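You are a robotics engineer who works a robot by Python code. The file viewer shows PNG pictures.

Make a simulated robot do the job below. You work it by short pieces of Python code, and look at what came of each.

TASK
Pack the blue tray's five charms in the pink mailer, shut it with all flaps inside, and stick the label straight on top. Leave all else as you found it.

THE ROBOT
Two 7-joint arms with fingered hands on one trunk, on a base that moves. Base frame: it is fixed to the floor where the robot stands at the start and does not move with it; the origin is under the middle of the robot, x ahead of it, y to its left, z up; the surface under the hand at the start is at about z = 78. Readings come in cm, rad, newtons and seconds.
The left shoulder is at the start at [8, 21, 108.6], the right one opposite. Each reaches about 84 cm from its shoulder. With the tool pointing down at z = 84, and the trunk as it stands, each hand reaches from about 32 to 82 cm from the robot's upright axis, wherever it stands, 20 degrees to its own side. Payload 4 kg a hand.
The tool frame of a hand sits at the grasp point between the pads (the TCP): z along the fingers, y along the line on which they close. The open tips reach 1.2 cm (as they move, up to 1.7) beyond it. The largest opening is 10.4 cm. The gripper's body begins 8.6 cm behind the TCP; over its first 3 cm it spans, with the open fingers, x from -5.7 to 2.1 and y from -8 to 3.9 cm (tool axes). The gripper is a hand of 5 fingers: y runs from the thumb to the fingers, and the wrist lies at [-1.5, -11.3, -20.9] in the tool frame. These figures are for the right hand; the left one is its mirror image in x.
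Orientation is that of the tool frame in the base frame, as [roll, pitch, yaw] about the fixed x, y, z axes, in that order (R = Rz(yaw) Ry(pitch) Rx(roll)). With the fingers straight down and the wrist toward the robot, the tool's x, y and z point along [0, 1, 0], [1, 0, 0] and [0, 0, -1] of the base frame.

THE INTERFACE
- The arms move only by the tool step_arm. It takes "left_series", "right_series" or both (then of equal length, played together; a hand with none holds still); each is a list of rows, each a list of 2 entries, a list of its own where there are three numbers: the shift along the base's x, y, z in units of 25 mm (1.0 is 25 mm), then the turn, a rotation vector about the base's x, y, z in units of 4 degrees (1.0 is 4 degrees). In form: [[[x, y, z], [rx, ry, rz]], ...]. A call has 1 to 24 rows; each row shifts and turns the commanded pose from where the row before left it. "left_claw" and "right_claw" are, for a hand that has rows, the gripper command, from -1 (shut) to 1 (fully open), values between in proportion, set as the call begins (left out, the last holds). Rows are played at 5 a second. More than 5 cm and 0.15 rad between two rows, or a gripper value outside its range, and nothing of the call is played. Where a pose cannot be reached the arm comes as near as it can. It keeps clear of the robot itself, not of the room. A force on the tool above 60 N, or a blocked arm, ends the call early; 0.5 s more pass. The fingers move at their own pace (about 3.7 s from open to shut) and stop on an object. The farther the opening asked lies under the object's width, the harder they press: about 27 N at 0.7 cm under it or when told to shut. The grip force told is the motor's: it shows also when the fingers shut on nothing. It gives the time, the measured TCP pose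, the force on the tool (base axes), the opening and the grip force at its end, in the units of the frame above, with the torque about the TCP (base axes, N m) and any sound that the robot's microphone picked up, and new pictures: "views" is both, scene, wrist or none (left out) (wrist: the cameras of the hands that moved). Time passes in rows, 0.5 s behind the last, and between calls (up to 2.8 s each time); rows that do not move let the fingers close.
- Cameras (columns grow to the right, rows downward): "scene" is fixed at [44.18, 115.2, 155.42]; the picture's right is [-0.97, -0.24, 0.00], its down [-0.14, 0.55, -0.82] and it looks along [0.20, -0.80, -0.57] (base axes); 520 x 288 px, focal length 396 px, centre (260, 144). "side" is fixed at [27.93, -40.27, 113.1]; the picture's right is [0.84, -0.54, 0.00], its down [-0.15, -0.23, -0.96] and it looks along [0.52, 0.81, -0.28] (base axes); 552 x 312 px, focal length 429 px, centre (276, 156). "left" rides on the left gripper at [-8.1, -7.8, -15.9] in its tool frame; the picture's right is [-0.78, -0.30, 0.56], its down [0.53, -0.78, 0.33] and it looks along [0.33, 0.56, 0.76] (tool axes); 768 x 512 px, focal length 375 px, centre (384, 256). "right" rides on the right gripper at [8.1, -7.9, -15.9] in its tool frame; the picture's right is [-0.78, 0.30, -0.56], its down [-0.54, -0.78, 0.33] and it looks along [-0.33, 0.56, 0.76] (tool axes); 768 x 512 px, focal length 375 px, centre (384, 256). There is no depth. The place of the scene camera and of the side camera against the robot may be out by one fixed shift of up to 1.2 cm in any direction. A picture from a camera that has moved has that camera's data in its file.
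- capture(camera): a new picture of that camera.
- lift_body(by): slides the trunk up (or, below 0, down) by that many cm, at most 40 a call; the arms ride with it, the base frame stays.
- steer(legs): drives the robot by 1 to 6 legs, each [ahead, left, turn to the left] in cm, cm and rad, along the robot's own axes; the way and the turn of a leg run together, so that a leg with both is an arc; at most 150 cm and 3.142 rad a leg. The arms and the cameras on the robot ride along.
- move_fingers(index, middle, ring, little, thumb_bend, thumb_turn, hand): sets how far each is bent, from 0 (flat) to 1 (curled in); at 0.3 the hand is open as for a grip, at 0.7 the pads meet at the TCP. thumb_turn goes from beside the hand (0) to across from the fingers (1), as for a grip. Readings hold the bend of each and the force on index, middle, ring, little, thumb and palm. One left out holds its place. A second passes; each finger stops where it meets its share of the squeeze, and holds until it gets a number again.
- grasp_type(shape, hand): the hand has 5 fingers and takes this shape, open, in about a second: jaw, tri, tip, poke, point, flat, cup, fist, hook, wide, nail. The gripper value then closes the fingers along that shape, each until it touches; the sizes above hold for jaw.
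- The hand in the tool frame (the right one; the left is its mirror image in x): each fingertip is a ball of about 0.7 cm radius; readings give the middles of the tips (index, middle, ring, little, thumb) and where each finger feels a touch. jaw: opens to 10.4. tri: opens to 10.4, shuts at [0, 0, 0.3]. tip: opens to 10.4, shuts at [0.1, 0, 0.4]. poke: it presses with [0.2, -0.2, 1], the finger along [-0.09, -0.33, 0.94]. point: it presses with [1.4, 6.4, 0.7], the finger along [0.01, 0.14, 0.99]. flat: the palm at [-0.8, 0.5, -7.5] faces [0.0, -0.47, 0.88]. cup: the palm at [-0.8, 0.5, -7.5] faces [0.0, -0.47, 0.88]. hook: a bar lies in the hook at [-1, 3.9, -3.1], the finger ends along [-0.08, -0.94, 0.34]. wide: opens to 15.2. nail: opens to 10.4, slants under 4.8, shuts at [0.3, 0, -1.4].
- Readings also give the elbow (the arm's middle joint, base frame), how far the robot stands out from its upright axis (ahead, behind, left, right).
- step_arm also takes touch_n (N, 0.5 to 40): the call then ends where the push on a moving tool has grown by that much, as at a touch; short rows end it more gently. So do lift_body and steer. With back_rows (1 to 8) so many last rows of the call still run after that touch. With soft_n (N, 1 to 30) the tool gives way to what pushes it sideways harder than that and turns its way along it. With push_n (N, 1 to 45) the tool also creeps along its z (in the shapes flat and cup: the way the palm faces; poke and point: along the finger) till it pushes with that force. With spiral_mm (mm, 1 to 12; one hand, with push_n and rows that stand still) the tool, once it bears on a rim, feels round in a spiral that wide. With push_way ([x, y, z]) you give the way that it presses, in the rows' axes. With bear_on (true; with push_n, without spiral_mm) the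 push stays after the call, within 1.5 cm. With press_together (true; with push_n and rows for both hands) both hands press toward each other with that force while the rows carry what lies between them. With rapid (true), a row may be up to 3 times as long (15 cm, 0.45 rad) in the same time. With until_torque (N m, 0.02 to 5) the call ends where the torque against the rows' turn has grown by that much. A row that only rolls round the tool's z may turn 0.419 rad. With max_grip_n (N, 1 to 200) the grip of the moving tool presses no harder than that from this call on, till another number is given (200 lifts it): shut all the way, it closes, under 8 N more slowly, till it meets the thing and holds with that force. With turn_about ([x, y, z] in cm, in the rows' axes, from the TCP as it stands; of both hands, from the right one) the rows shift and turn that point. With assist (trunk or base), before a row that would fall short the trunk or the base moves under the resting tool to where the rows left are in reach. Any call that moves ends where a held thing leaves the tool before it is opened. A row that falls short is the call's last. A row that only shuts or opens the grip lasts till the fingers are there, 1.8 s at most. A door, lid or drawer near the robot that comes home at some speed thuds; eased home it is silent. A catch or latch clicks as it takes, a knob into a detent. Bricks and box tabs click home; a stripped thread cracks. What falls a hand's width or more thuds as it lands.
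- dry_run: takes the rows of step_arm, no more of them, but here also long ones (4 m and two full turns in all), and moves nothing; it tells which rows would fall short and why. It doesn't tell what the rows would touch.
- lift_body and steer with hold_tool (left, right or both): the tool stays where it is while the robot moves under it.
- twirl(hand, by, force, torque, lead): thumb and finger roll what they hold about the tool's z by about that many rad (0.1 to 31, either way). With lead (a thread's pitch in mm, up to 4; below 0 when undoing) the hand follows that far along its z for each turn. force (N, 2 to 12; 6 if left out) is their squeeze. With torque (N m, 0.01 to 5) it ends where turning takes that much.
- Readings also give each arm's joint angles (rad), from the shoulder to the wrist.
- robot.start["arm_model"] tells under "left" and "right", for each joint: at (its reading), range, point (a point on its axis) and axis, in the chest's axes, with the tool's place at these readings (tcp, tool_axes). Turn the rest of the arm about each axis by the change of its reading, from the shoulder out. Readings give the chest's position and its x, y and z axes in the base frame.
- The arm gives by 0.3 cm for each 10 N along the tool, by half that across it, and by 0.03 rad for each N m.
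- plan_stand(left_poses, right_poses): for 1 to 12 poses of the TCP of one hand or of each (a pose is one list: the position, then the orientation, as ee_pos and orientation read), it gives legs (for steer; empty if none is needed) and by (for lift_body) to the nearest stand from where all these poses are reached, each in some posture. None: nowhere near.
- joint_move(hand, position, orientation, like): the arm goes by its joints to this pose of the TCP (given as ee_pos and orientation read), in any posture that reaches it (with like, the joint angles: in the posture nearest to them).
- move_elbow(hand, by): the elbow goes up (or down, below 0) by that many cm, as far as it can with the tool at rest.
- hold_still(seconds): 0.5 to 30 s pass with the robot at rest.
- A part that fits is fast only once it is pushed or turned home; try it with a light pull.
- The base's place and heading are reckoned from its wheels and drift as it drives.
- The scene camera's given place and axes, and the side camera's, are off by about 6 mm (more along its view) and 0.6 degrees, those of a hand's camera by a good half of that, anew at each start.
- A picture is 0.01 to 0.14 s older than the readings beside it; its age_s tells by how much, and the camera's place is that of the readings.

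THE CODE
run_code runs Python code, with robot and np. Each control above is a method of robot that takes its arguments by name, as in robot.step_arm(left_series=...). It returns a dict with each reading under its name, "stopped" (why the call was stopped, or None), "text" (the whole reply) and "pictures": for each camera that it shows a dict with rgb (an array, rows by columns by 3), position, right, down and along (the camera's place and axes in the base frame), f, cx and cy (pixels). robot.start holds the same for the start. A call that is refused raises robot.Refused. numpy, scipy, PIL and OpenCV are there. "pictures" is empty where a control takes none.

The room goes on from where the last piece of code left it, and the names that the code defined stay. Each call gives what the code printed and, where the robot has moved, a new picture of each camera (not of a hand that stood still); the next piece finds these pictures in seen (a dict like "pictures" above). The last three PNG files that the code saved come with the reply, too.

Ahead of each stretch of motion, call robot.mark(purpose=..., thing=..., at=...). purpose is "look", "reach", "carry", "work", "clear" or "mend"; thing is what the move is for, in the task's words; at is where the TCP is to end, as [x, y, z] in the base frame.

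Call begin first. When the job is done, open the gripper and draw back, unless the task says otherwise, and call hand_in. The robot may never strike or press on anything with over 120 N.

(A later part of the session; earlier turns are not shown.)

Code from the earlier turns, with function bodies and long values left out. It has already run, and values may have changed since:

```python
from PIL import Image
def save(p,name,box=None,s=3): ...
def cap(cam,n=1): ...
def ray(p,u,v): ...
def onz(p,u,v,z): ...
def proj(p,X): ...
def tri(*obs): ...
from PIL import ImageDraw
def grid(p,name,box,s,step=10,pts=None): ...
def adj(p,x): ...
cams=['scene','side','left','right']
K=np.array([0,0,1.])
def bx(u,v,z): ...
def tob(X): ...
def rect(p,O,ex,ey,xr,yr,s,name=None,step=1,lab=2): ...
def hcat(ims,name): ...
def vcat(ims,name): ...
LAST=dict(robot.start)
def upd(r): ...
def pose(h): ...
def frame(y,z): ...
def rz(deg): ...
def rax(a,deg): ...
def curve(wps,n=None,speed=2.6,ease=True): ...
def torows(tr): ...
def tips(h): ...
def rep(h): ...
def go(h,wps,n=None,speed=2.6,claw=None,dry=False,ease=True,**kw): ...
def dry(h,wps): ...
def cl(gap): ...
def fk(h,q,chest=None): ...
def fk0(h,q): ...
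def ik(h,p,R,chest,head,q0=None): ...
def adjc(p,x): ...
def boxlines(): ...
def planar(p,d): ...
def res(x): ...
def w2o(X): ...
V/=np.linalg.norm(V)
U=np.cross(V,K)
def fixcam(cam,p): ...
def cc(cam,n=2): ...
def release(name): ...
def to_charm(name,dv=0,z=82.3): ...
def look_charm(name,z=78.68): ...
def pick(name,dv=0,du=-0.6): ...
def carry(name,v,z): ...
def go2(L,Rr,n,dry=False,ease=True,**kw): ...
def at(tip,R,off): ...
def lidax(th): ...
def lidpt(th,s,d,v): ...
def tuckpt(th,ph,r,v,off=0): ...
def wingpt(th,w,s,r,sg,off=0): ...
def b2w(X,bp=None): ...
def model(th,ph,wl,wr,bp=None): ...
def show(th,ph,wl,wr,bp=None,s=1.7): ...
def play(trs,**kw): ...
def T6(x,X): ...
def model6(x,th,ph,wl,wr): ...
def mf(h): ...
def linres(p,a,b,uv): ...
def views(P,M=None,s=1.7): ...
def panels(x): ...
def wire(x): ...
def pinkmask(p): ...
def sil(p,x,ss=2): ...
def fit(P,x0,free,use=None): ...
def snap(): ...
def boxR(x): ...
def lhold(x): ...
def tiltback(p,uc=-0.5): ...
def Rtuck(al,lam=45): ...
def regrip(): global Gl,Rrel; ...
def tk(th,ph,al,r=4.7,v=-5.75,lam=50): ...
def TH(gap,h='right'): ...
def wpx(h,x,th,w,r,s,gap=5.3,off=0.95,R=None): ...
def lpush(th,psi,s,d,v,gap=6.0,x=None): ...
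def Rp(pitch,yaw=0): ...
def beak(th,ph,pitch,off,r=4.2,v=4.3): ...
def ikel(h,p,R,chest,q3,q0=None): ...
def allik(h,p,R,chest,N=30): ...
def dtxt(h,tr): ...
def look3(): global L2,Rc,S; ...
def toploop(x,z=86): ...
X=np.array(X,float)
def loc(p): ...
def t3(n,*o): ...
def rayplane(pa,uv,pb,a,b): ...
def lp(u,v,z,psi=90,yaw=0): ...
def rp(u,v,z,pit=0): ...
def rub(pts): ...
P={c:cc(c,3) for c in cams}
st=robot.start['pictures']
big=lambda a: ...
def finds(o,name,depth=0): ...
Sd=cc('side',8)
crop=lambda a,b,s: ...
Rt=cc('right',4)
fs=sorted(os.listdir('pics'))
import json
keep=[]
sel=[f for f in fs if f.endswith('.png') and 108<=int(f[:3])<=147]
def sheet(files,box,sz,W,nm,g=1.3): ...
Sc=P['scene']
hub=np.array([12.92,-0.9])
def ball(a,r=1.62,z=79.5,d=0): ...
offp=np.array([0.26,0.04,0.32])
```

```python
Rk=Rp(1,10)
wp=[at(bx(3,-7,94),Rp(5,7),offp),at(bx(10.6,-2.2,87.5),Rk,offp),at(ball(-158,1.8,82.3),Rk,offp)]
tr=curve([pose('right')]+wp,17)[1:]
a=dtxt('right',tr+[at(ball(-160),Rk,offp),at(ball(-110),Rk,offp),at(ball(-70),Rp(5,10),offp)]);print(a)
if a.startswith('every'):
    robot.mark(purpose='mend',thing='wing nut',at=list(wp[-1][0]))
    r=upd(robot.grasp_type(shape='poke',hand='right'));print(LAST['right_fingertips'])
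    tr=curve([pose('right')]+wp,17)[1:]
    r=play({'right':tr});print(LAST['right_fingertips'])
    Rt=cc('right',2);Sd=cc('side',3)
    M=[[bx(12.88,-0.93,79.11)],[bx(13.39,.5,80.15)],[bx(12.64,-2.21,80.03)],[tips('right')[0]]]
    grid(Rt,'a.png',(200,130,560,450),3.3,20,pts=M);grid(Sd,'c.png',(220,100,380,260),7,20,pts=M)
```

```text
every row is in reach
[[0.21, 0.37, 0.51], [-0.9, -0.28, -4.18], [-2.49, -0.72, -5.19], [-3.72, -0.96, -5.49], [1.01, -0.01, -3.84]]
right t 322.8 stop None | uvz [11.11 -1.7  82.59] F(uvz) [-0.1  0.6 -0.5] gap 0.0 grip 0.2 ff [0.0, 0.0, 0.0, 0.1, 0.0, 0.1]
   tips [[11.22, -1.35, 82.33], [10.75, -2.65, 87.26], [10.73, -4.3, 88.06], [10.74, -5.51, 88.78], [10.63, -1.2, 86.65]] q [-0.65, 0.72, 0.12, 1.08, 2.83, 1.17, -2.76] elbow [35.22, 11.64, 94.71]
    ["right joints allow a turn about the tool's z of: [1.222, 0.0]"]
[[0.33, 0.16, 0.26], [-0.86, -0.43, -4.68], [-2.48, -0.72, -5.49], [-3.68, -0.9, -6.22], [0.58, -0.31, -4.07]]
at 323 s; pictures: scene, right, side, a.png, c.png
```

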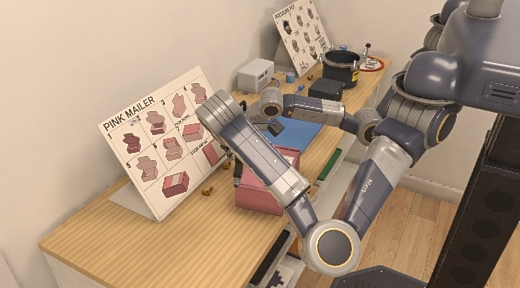

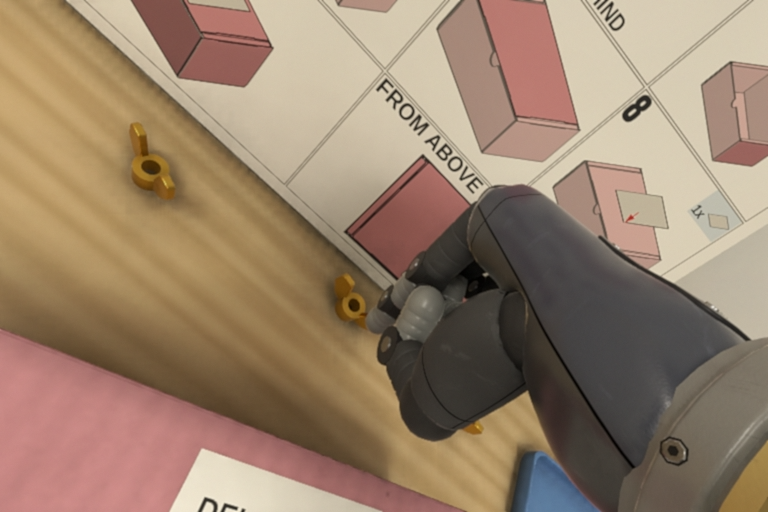

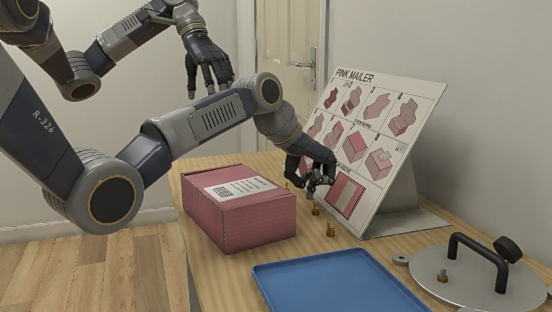

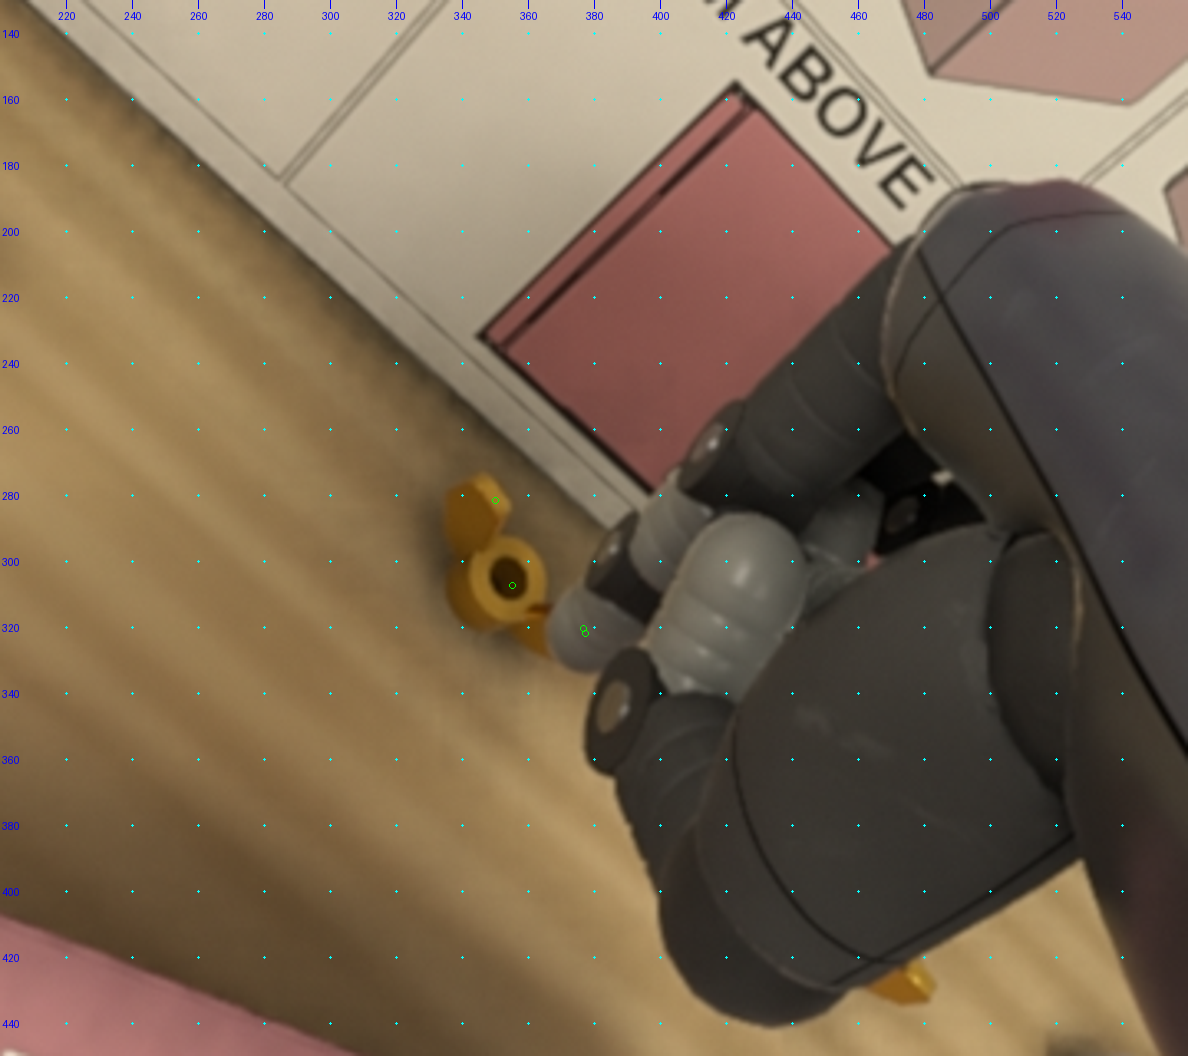

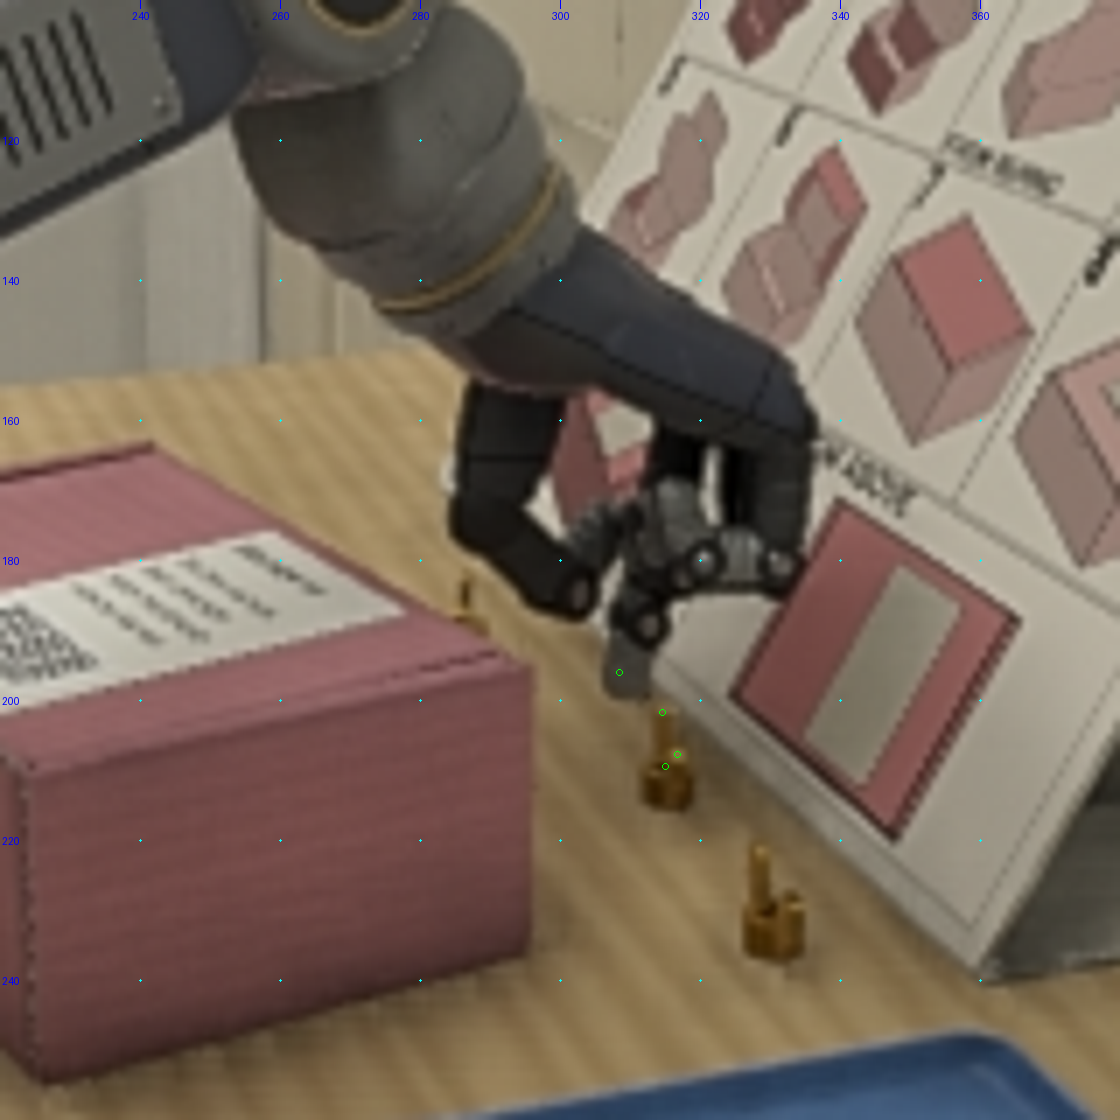

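```python
hub=np.array([12.85,-0.85]);offp=np.array([0.28,0.1,0.3])
p,R=pose('right')
tr=curve([(p,R),at(ball(-158,1.75),Rk,offp)],5)[1:]
for t in np.linspace(0,1,10)[1:]:
    tr.append(at(ball(-158+83*t,1.62,d=max(0,(t-0.2)/0.8)),Rp(1+5*t,10),offp))
a=dtxt('right',tr);print(a)
robot.mark(purpose='mend',thing='wing nut',at=list(tr[-1][0]))
if a.startswith('every'):r=play({'right':tr},touch_n=4)
Rt=cc('right',2);Sd=cc('side',3)
old=[[bx(12.88,-0.93,79.11)],[tips('right')[0]]]
grid(Rt,'a.png',(250,200,450,400),5,20,pts=old);grid(Sd,'c.png',(280,170,360,250),12,10,pts=old)
```

```text
every row is in reach
right t 326.2 stop None | uvz [13.61 -2.75 79.71] F(uvz) [-0.2  0.7 -0.1] gap 0.0 grip 0.0 ff [0.1, 0.0, 0.0, 0.1, 0.0, 0.1]
   tips [[13.74, -2.39, 79.47], [12.88, -3.76, 84.32], [12.8, -5.42, 85.1], [12.76, -6.65, 85.8], [12.8, -2.31, 83.73]] q [-0.61, 0.68, 0.11, 1.0, 2.8, 0.98, -2.74] elbow [34.52, 10.93, 94.05]
    ["right joints allow a turn about the tool's z of: [1.047, 0.0]"]
at 326 s; pictures: scene, right, side, a.png, c.png
```

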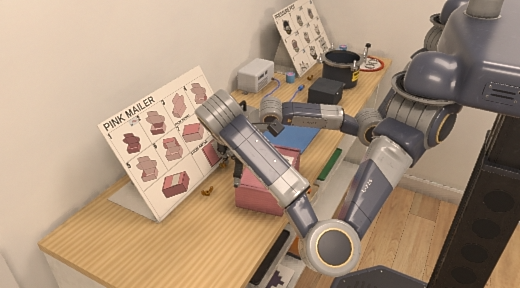

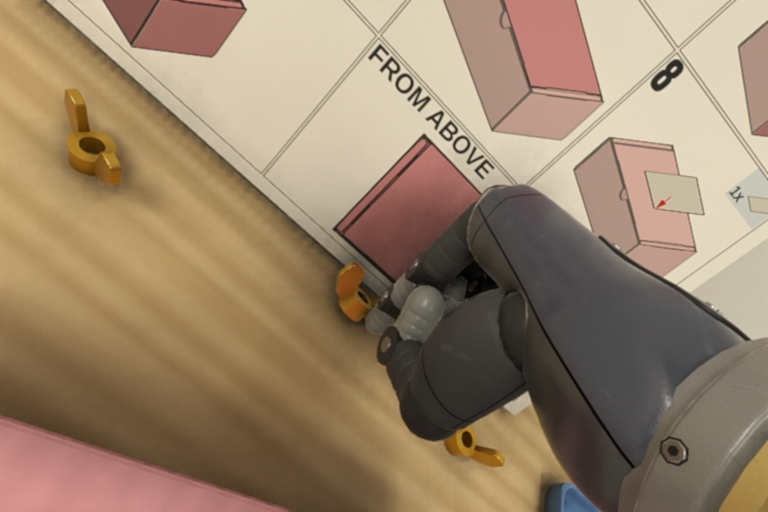

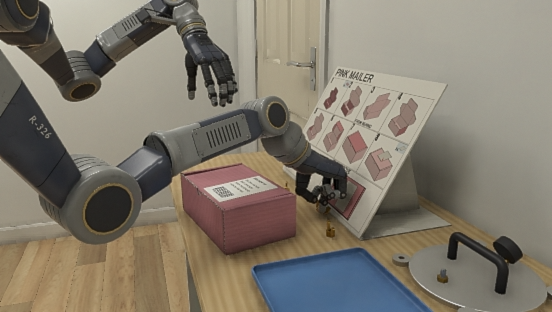

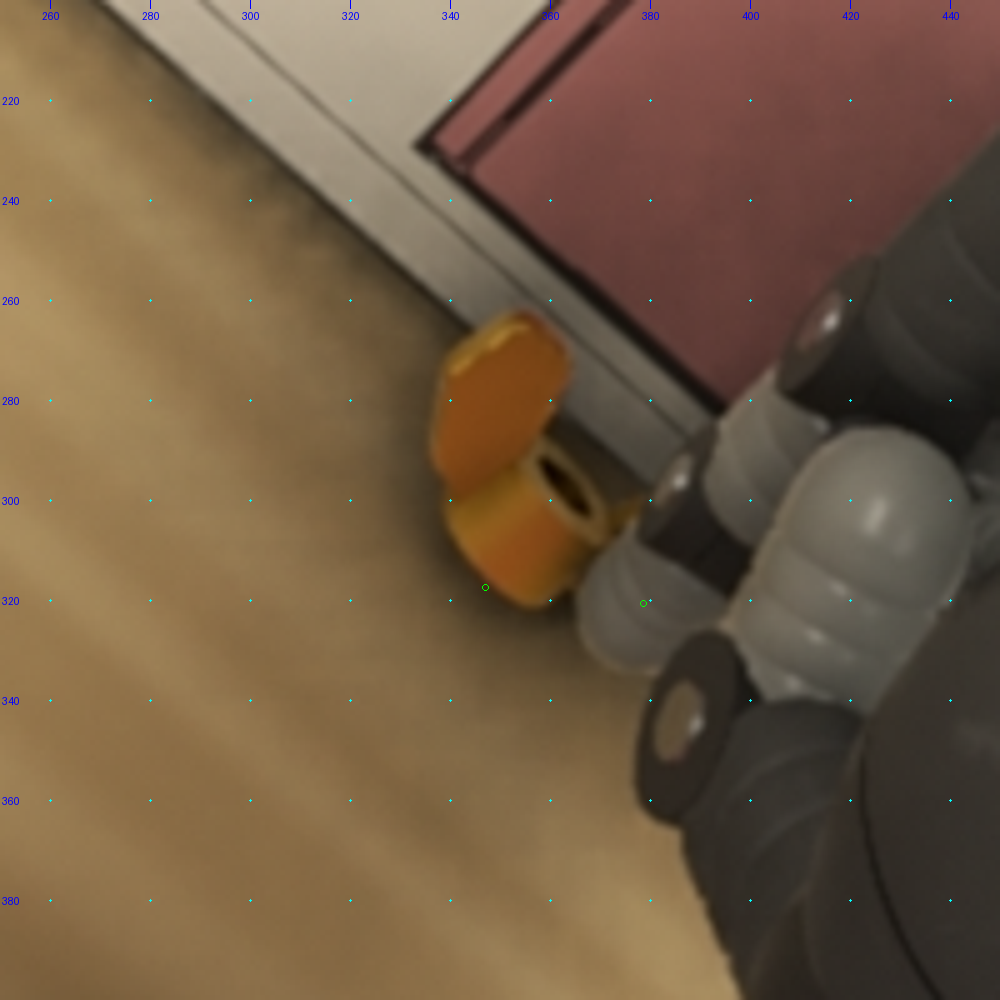

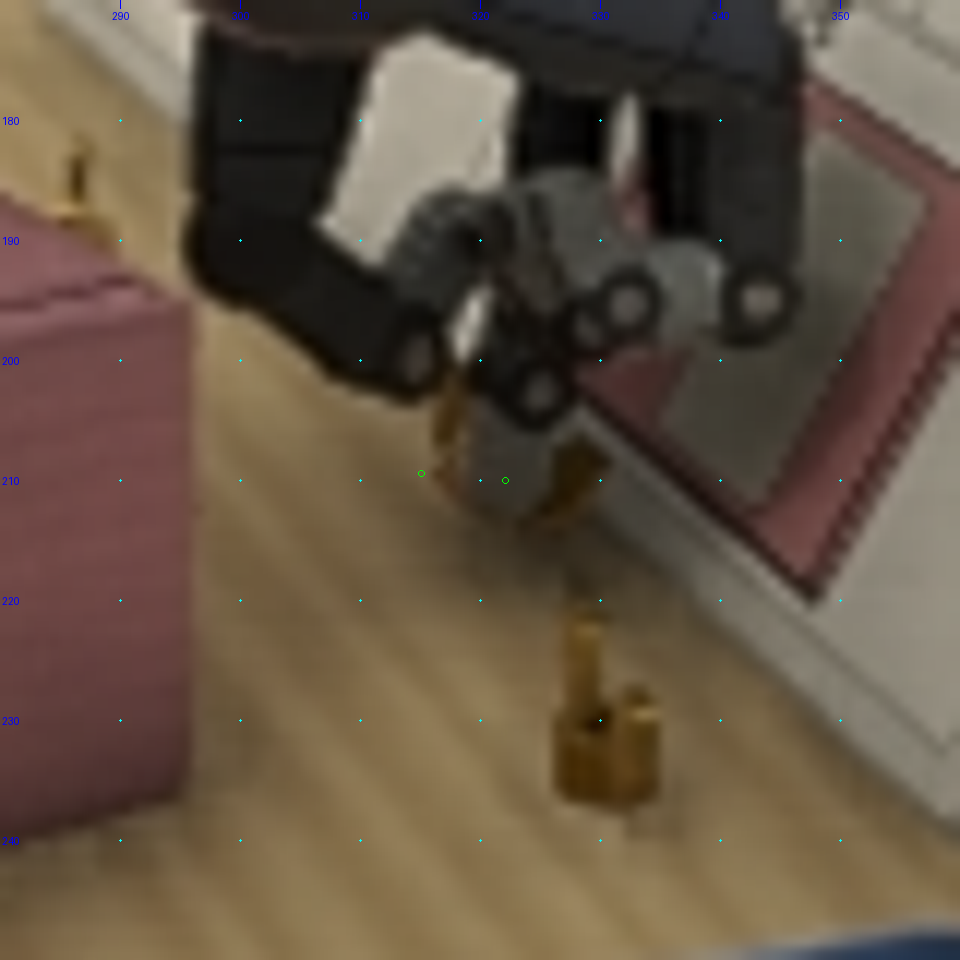

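```python
p,R=pose('right')
w=(p-1.2*U-0.25*V,R)
robot.mark(purpose='mend',thing='wing nut',at=list(w[0]))
r=go('right',[w],n=7)
Rt=cc('right',2);Sd=cc('side',3)
old=[[bx(12.88,-0.93,79.11)],[tips('right')[0]]]
grid(Rt,'a.png',(280,200,440,360),6.5,10,pts=old);grid(Sd,'c.png',(280,170,360,250),12,10,pts=old)
```

```text
right t 327.8 stop None | uvz [12.28 -3.01 79.62] F(uvz) [-0.5 -1.   0.4] gap 0.0 grip 0.1 ff [0.0, 0.0, 0.0, 0.1, 0.1, 0.0]
   tips [[12.41, -2.65, 79.38], [11.55, -4.03, 84.23], [11.47, -5.69, 85.0], [11.43, -6.92, 85.71], [11.48, -2.58, 83.64]] q [-0.62, 0.64, 0.11, 1.07, 2.8, 1.0, -2.74] elbow [33.73, 10.86, 93.64]
    ["right joints allow a turn about the tool's z of: [1.222, 0.0]"]
at 328 s; pictures: scene, right, side, a.png, c.png
```

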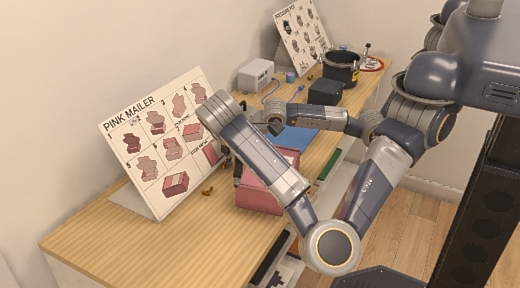

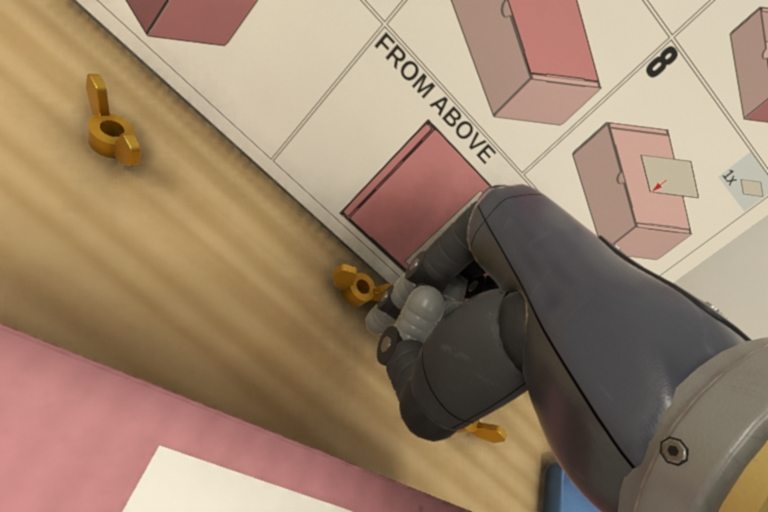

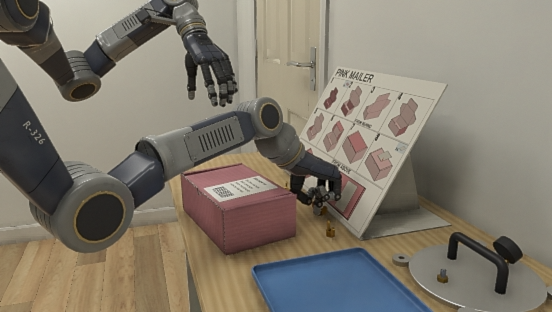

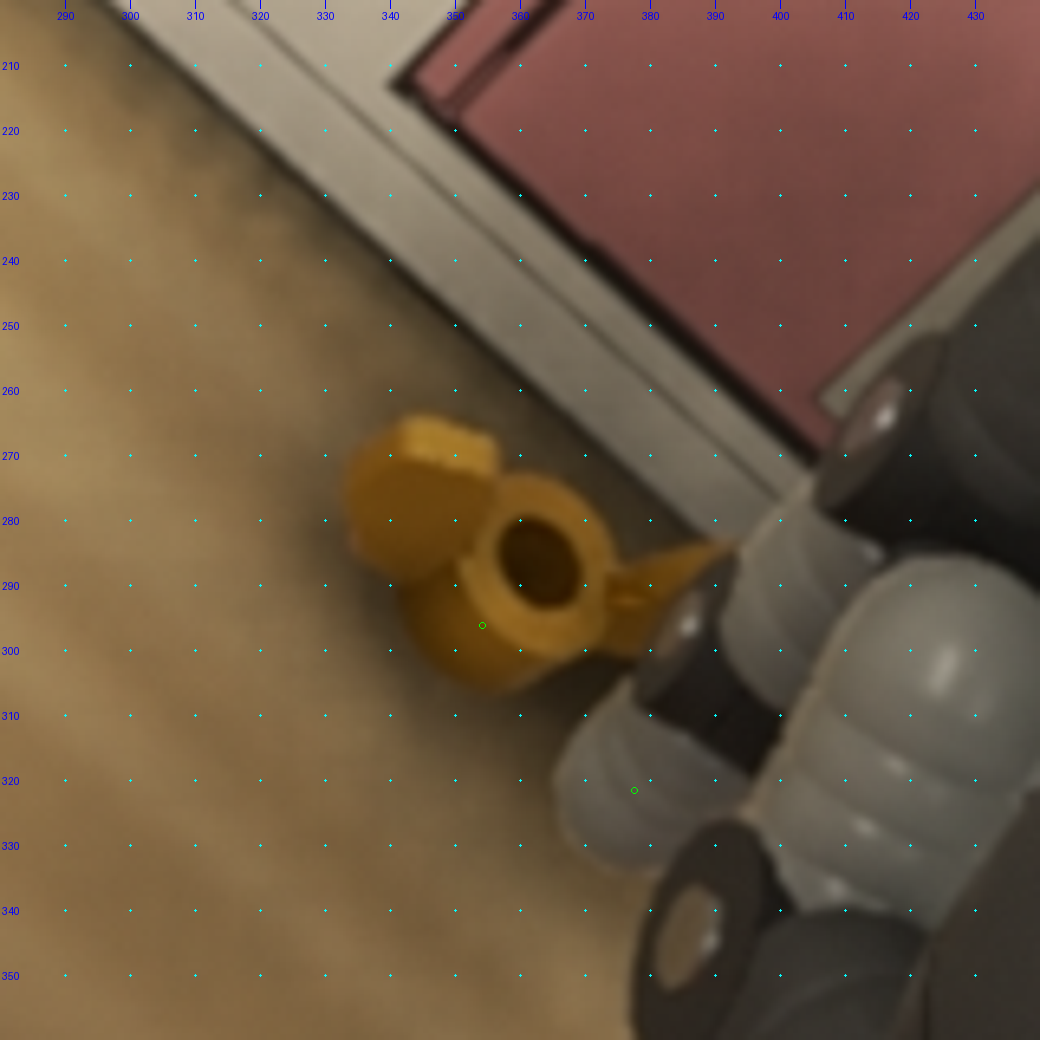

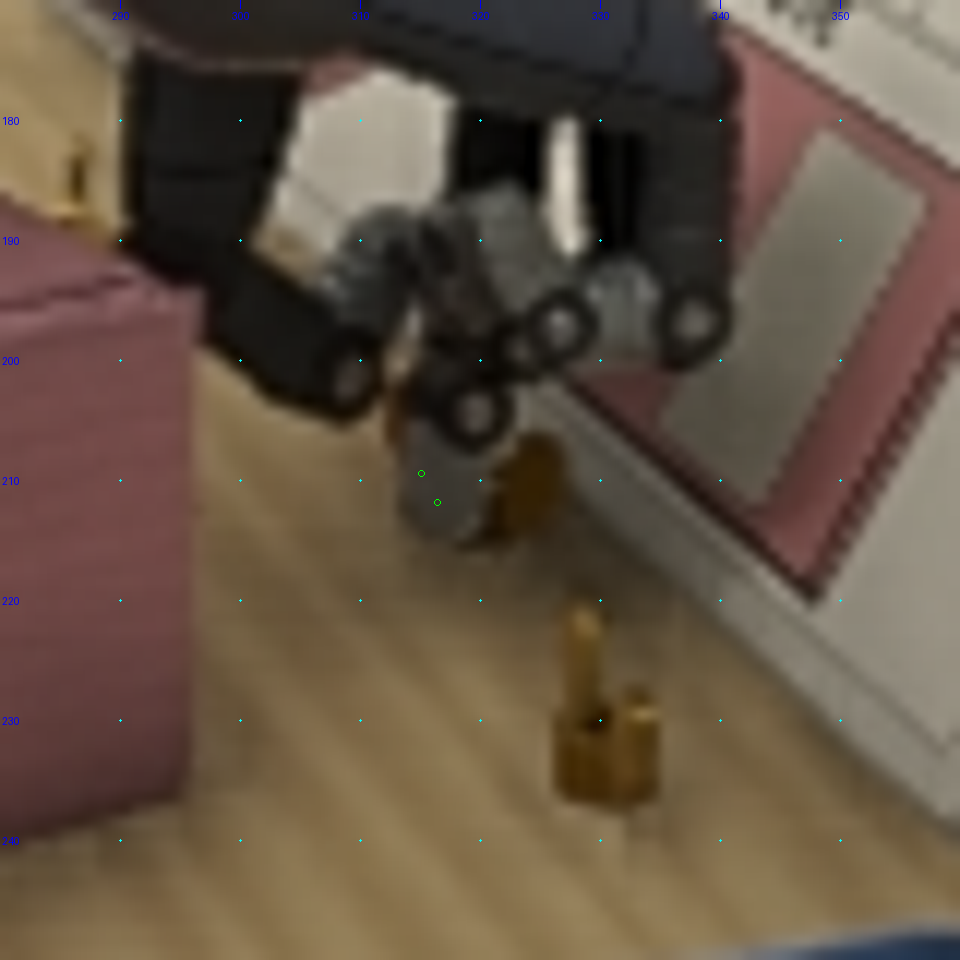

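```python
h=tob(onz(Rt,362.8,286.3,79.11));print(h)
for uv,zz in [((348.5,268),80.09),((343,267),80.09),((355,270.5),80.09),((353,281),79.11),((373.5,292),79.11)]:
    d=tob(onz(Rt,*uv,zz))-h;print(uv,d.round(2),round(np.degrees(np.arctan2(d[1],d[0])),0),np.hypot(*d[:2]).round(2))
# earlier pictures that show the nut before the mishap
cands=[]
for f in fs:
    if f.endswith('.png') and int(f[:3])<=108 and ('right' in f or 'left' in f):
        j=json.load(open('pics/'+f[:-4]+'.json'));j={k:(np.array(v) if isinstance(v,list) else v) for k,v in j.items()};j['rgb']=np.array(Image.open('pics/'+f).convert('RGB'))
        c=proj(j,np.array([bx(11.8,-0.8,79.2)]))[0]
        if 15<c[0]<753 and 15<c[1]<497:
            a=j['rgb'][int(c[1])-15:int(c[1])+15,int(c[0])-15:int(c[0])+15].astype(float);n=((a[...,2]<0.3*a[...,0])&(a[...,0]>40)).sum()
            if n>25:cands.append((f,j,c,n))
print([(f,n,tob(j['position']).round(0).tolist()) for f,j,c,n in cands])
cands.sort(key=lambda x:-x[3]);T=Image.new('RGB',(1440,720))
for i,(f,j,c,n) in enumerate(cands[:8]):
    x0,y0=int(c[0])-30,int(c[1])-30
    im=Image.fromarray(np.clip(j['rgb']*1.5,0,255).astype(np.uint8)).crop((x0,y0,x0+60,y0+60)).resize((360,360),Image.BICUBIC);ImageDraw.Draw(im).text((3,3),f+' %d %d'%(x0,y0),fill=(0,0,255));T.paste(im,(i%4*360,i//4*360))
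T.save('a.png')
```

```text
[13.74858146 -1.05806904 79.11      ]
(348.5, 268) [-0.47  1.44  0.98] 108.0 1.51
(343, 267) [-0.65  1.7   0.98] 111.0 1.82
(355, 270.5) [-0.32  1.08  0.98] 106.0 1.13
(353, 281) [-0.16  0.62  0.  ] 104.0 0.64
(373.5, 292) [ 0.18 -0.7   0.  ] -75.0 0.72
[('022_right.png', np.int64(129), [-8.0, -42.0, 100.0]), ('023_right.png', np.int64(130), [-8.0, -42.0, 100.0]), ('024_right.png', np.int64(128), [-8.0, -42.0, 100.0]), ('025_right.png', np.int64(132), [-8.0, -42.0, 100.0]), ('033_right.png', np.int64(148), [-8.0, -42.0, 96.0]), ('035_right.png', np.int64(145), [-8.0, -43.0, 96.0]), ('056_right.png', np.int64(358), [-0.0, -39.0, 98.0]), ('057_right.png', np.int64(357), [-0.0, -39.0, 98.0]), ('058_right.png', np.int64(356), [-0.0, -39.0, 98.0]), ('065_right.png', np.int64(311), [-0.0, -46.0, 98.0]), ('066_right.png', np.int64(307), [-0.0, -46.0, 98.0]), ('067_right.png', np.int64(315), [-0.0, -46.0, 98.0]), ('074_right.png', np.int64(383), [0.0, -31.0, 98.0]), ('075_right.png', np.int64(379), [0.0, -31.0, 98.0]), ('076_right.png', np.int64(389), [0.0, -31.0, 98.0])]
at 328 s; pictures: a.png
```

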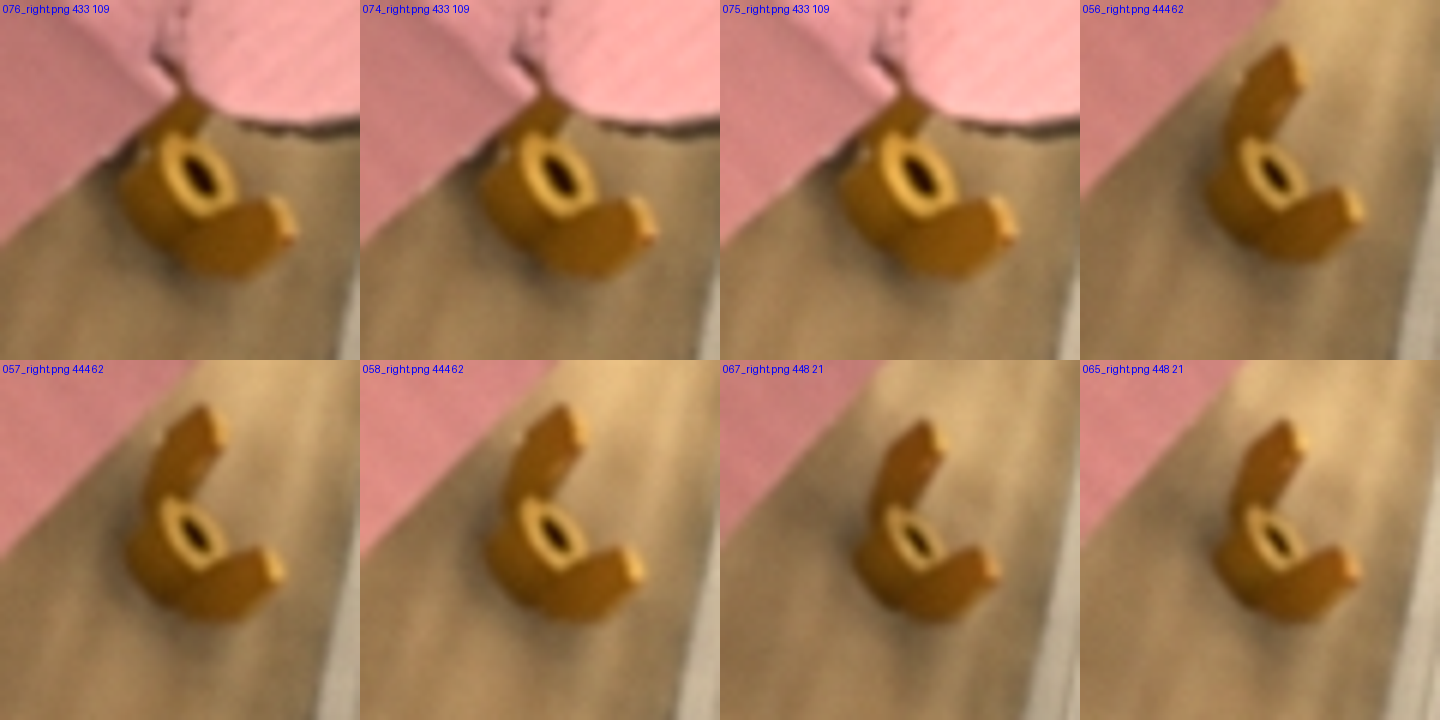

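```python
D={f:j for f,j,c,n in cands}
for f,(x0,y0),(ox,oy),a,b,hh in [('057_right.png',(444,62),(0,360),(218,428),(273,565),(196,535)),('067_right.png',(448,21),(720,360),(938,437),(990,564),(917,541))]:
    j=D[f];cv=lambda q:(x0+(q[0]-ox)/6,y0+(q[1]-oy)/6)
    A_,B_=tob(onz(j,*cv(a),80.09)),tob(onz(j,*cv(b),80.09));d=A_-B_
    print(f,np.degrees(np.arctan2(d[1],d[0])).round(1),np.hypot(*d[:2]).round(2),tob(onz(j,*cv(hh),79.11)).round(1))
```

```text
057_right.png 128.9 2.86 [12.1 -0.1 79.1]
067_right.png 128.1 3.0 [12.2  0.1 79.1]
at 328 s; pictures: none, as the robot has not moved
```

```python
p,R=pose('right')
R2=Rp(18,10)
tr=curve([(p,R),at(bx(12.85,-2.7,79.25),R2,offp)],4,ease=False)[1:]+[at(bx(u,-2.7,79.2),R2,offp) for u in np.linspace(12.85,14.0,7)[1:]]
a=dtxt('right',tr);print(a)
robot.mark(purpose='mend',thing='wing nut',at=list(tr[-1][0]))
if a.startswith('every'):r=play({'right':tr},touch_n=4)
Rt=cc('right',2);Sd=cc('side',3)
grid(Rt,'a.png',(280,220,440,380),6.5,10);grid(Sd,'c.png',(280,170,360,250),12,10)
```

```text
every row is in reach
right t 330.1 stop None | uvz [14.05 -3.04 79.59] F(uvz) [-0.2 -0.6  0.4] gap 0.0 grip 0.0 ff [0.1, 0.1, 0.0, 0.0, 0.0, 0.0]
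   tips [[14.22, -2.68, 79.39], [12.34, -4.23, 83.89], [12.1, -5.92, 84.57], [11.92, -7.17, 85.2], [12.39, -2.76, 83.36]] q [-0.62, 0.54, 0.08, 1.1, 2.66, 0.75, -2.59] elbow [31.03, 9.85, 91.66]
    ["right joints allow a turn about the tool's z of: [1.396, -0.175]"]
at 330 s; pictures: scene, right, side, a.png, c.png
```

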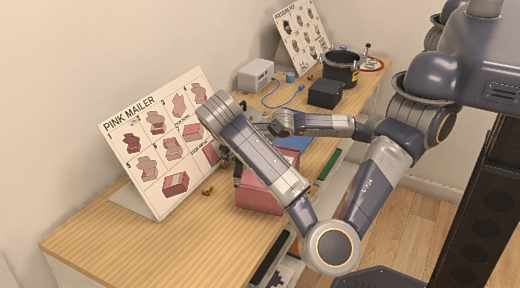

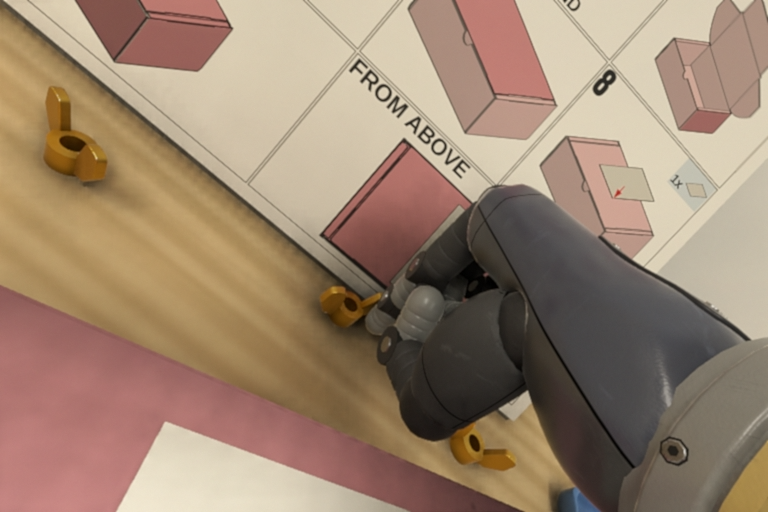

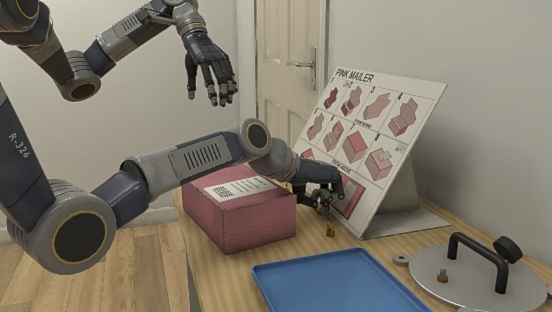

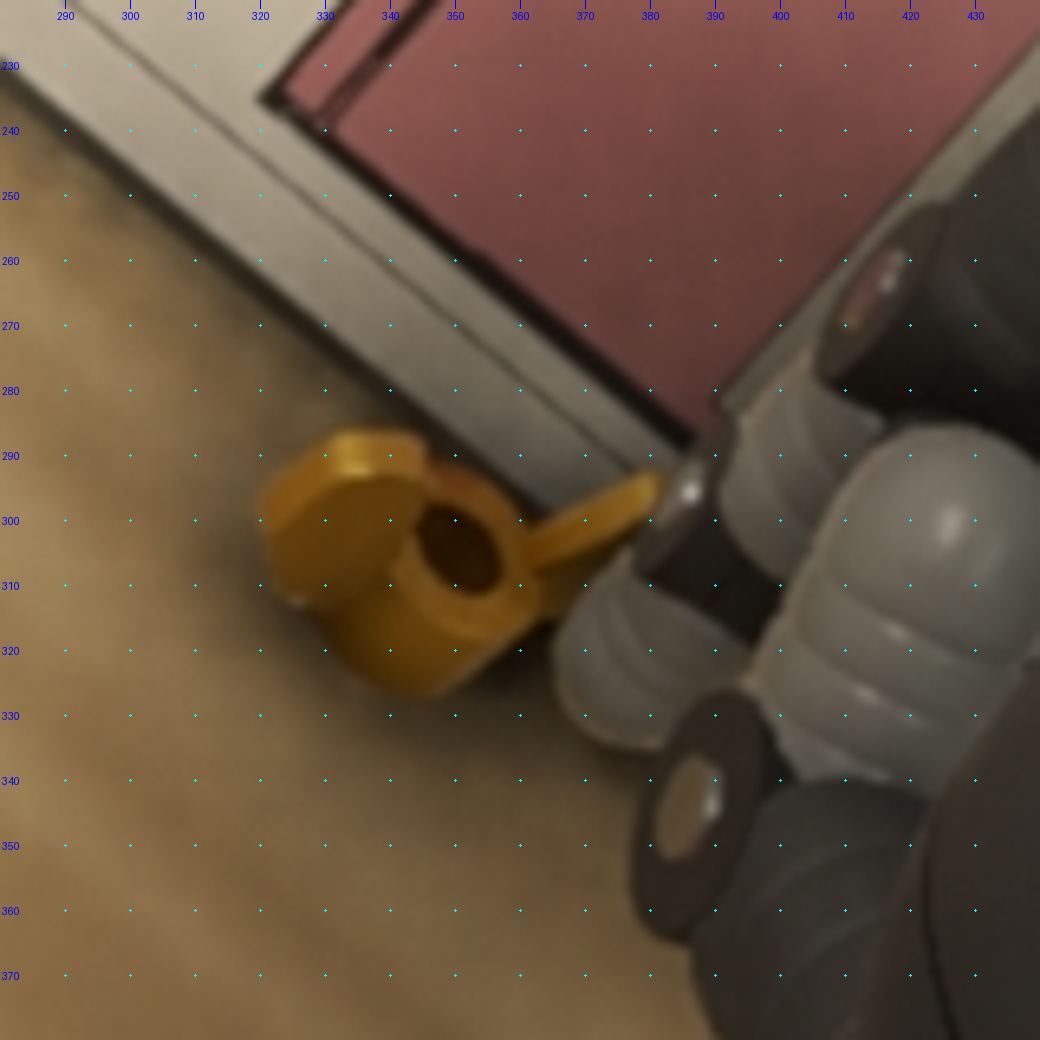

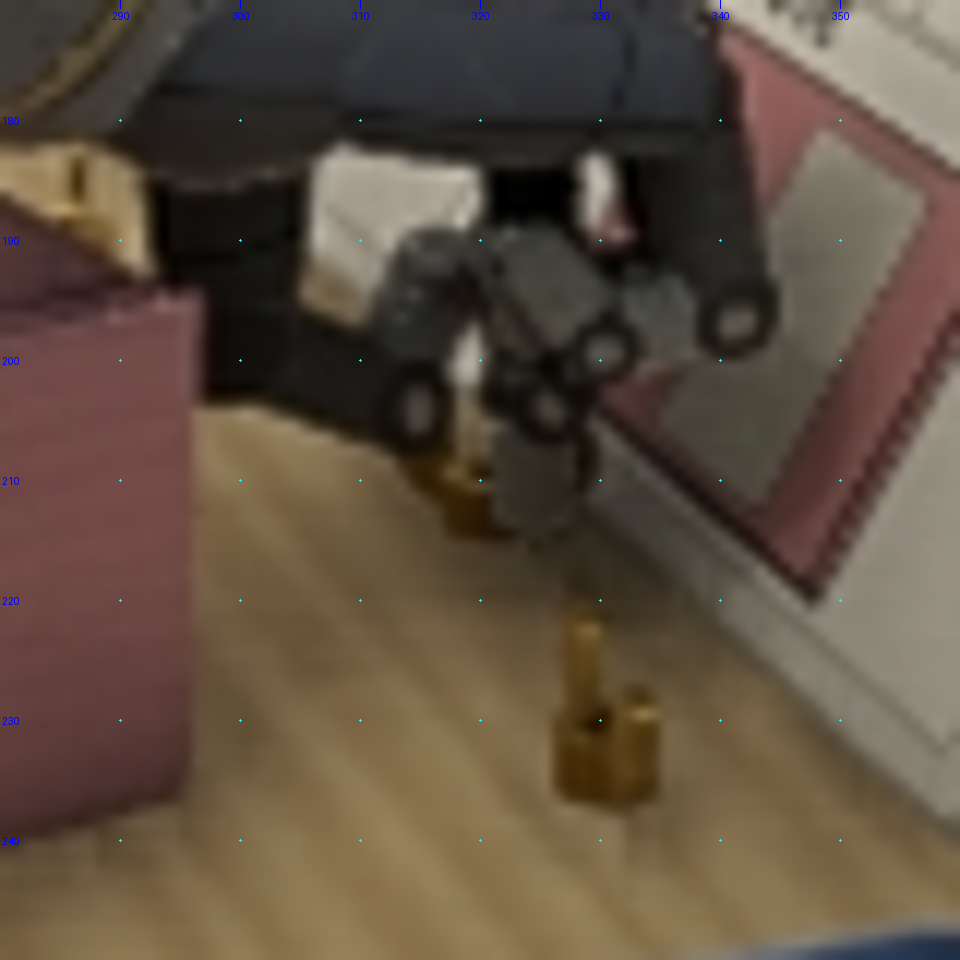

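```python
h=tob(onz(Rt,350.7,304.3,79.11));A_=tob(onz(Rt,338.5,289.5,80.09));B_=tob(onz(Rt,380,295,80.09));d=A_-B_
hdg=np.degrees(np.arctan2(d[1],d[0]));print(h,hdg,np.degrees(np.arctan2(*(A_-h)[[1,0]])))
if 119<hdg<145:
    p,R=pose('right')
    wp=[(p-0.6*U-0.6*V+0.3*K,R),(p-0.9*U-1.2*V+7*K,R),(bx(6,-10,96),R),(bx(-4,-20,99),Rp(20,3))]
    tr=curve([(p,R)]+wp,18)[1:];a=dtxt('right',tr);print(a)
    if a.startswith('every'):
        robot.mark(purpose='clear',thing='wing nut',at=list(wp[-1][0]))
        r=play({'right':tr});r=upd(robot.grasp_type(shape='jaw',hand='right'));rep('right')
        P={c:cc(c,4) for c in cams}
        hcat([crop(st['side']['rgb'],(275,170,345,250),11),crop(P['side']['rgb'],(275,170,345,250),11)],'a.png')
        hcat([crop(st['scene']['rgb'],(185,160,235,210),14),crop(P['scene']['rgb'],(185,160,235,210),14)],'b.png')
        grid(P['left'],'c.png',(280,0,640,360),3.2,20)
```

```text
[14.11897074 -1.07718184 79.11      ] 128.30662019561703 122.80175847934962
every row is in reach
right t 334.1 stop None | uvz [ -4.12 -20.07  98.97] F(uvz) [-0.9 -0.5  0.6] gap 0.0 grip 0.1 ff [0.0, 0.0, 0.1, 0.0, 0.0, 0.0]
   tips [[-3.9, -19.73, 98.78], [-6.06, -21.04, 103.23], [-6.51, -22.69, 103.9], [-6.86, -23.91, 104.52], [-5.82, -19.58, 102.7]] q [-0.57, 0.22, 0.13, 2.33, 2.81, 1.58, -2.95] elbow [23.04, 6.19, 89.05]
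    ["right joints allow a turn about the tool's z of: [4.363, 0.0]"]
right t 335.0 stop None | uvz [ -4.13 -20.    98.86] F(uvz) [-0.1  1.2  0.1] gap 9.57 grip 0.0 ff [0.1, 0.0, 0.1, 0.0, 0.1, 0.0]
   tips [[1.02, -19.2, 100.12], [1.1, -20.84, 100.29], [0.92, -22.44, 100.37], [-0.04, -24.18, 101.75], [-9.46, -20.24, 96.85]] q [-0.57, 0.22, 0.13, 2.33, 2.81, 1.58, -2.95] elbow [22.82, 6.57, 88.88]
at 335 s; pictures: scene, right, side, a.png, b.png, c.png
```

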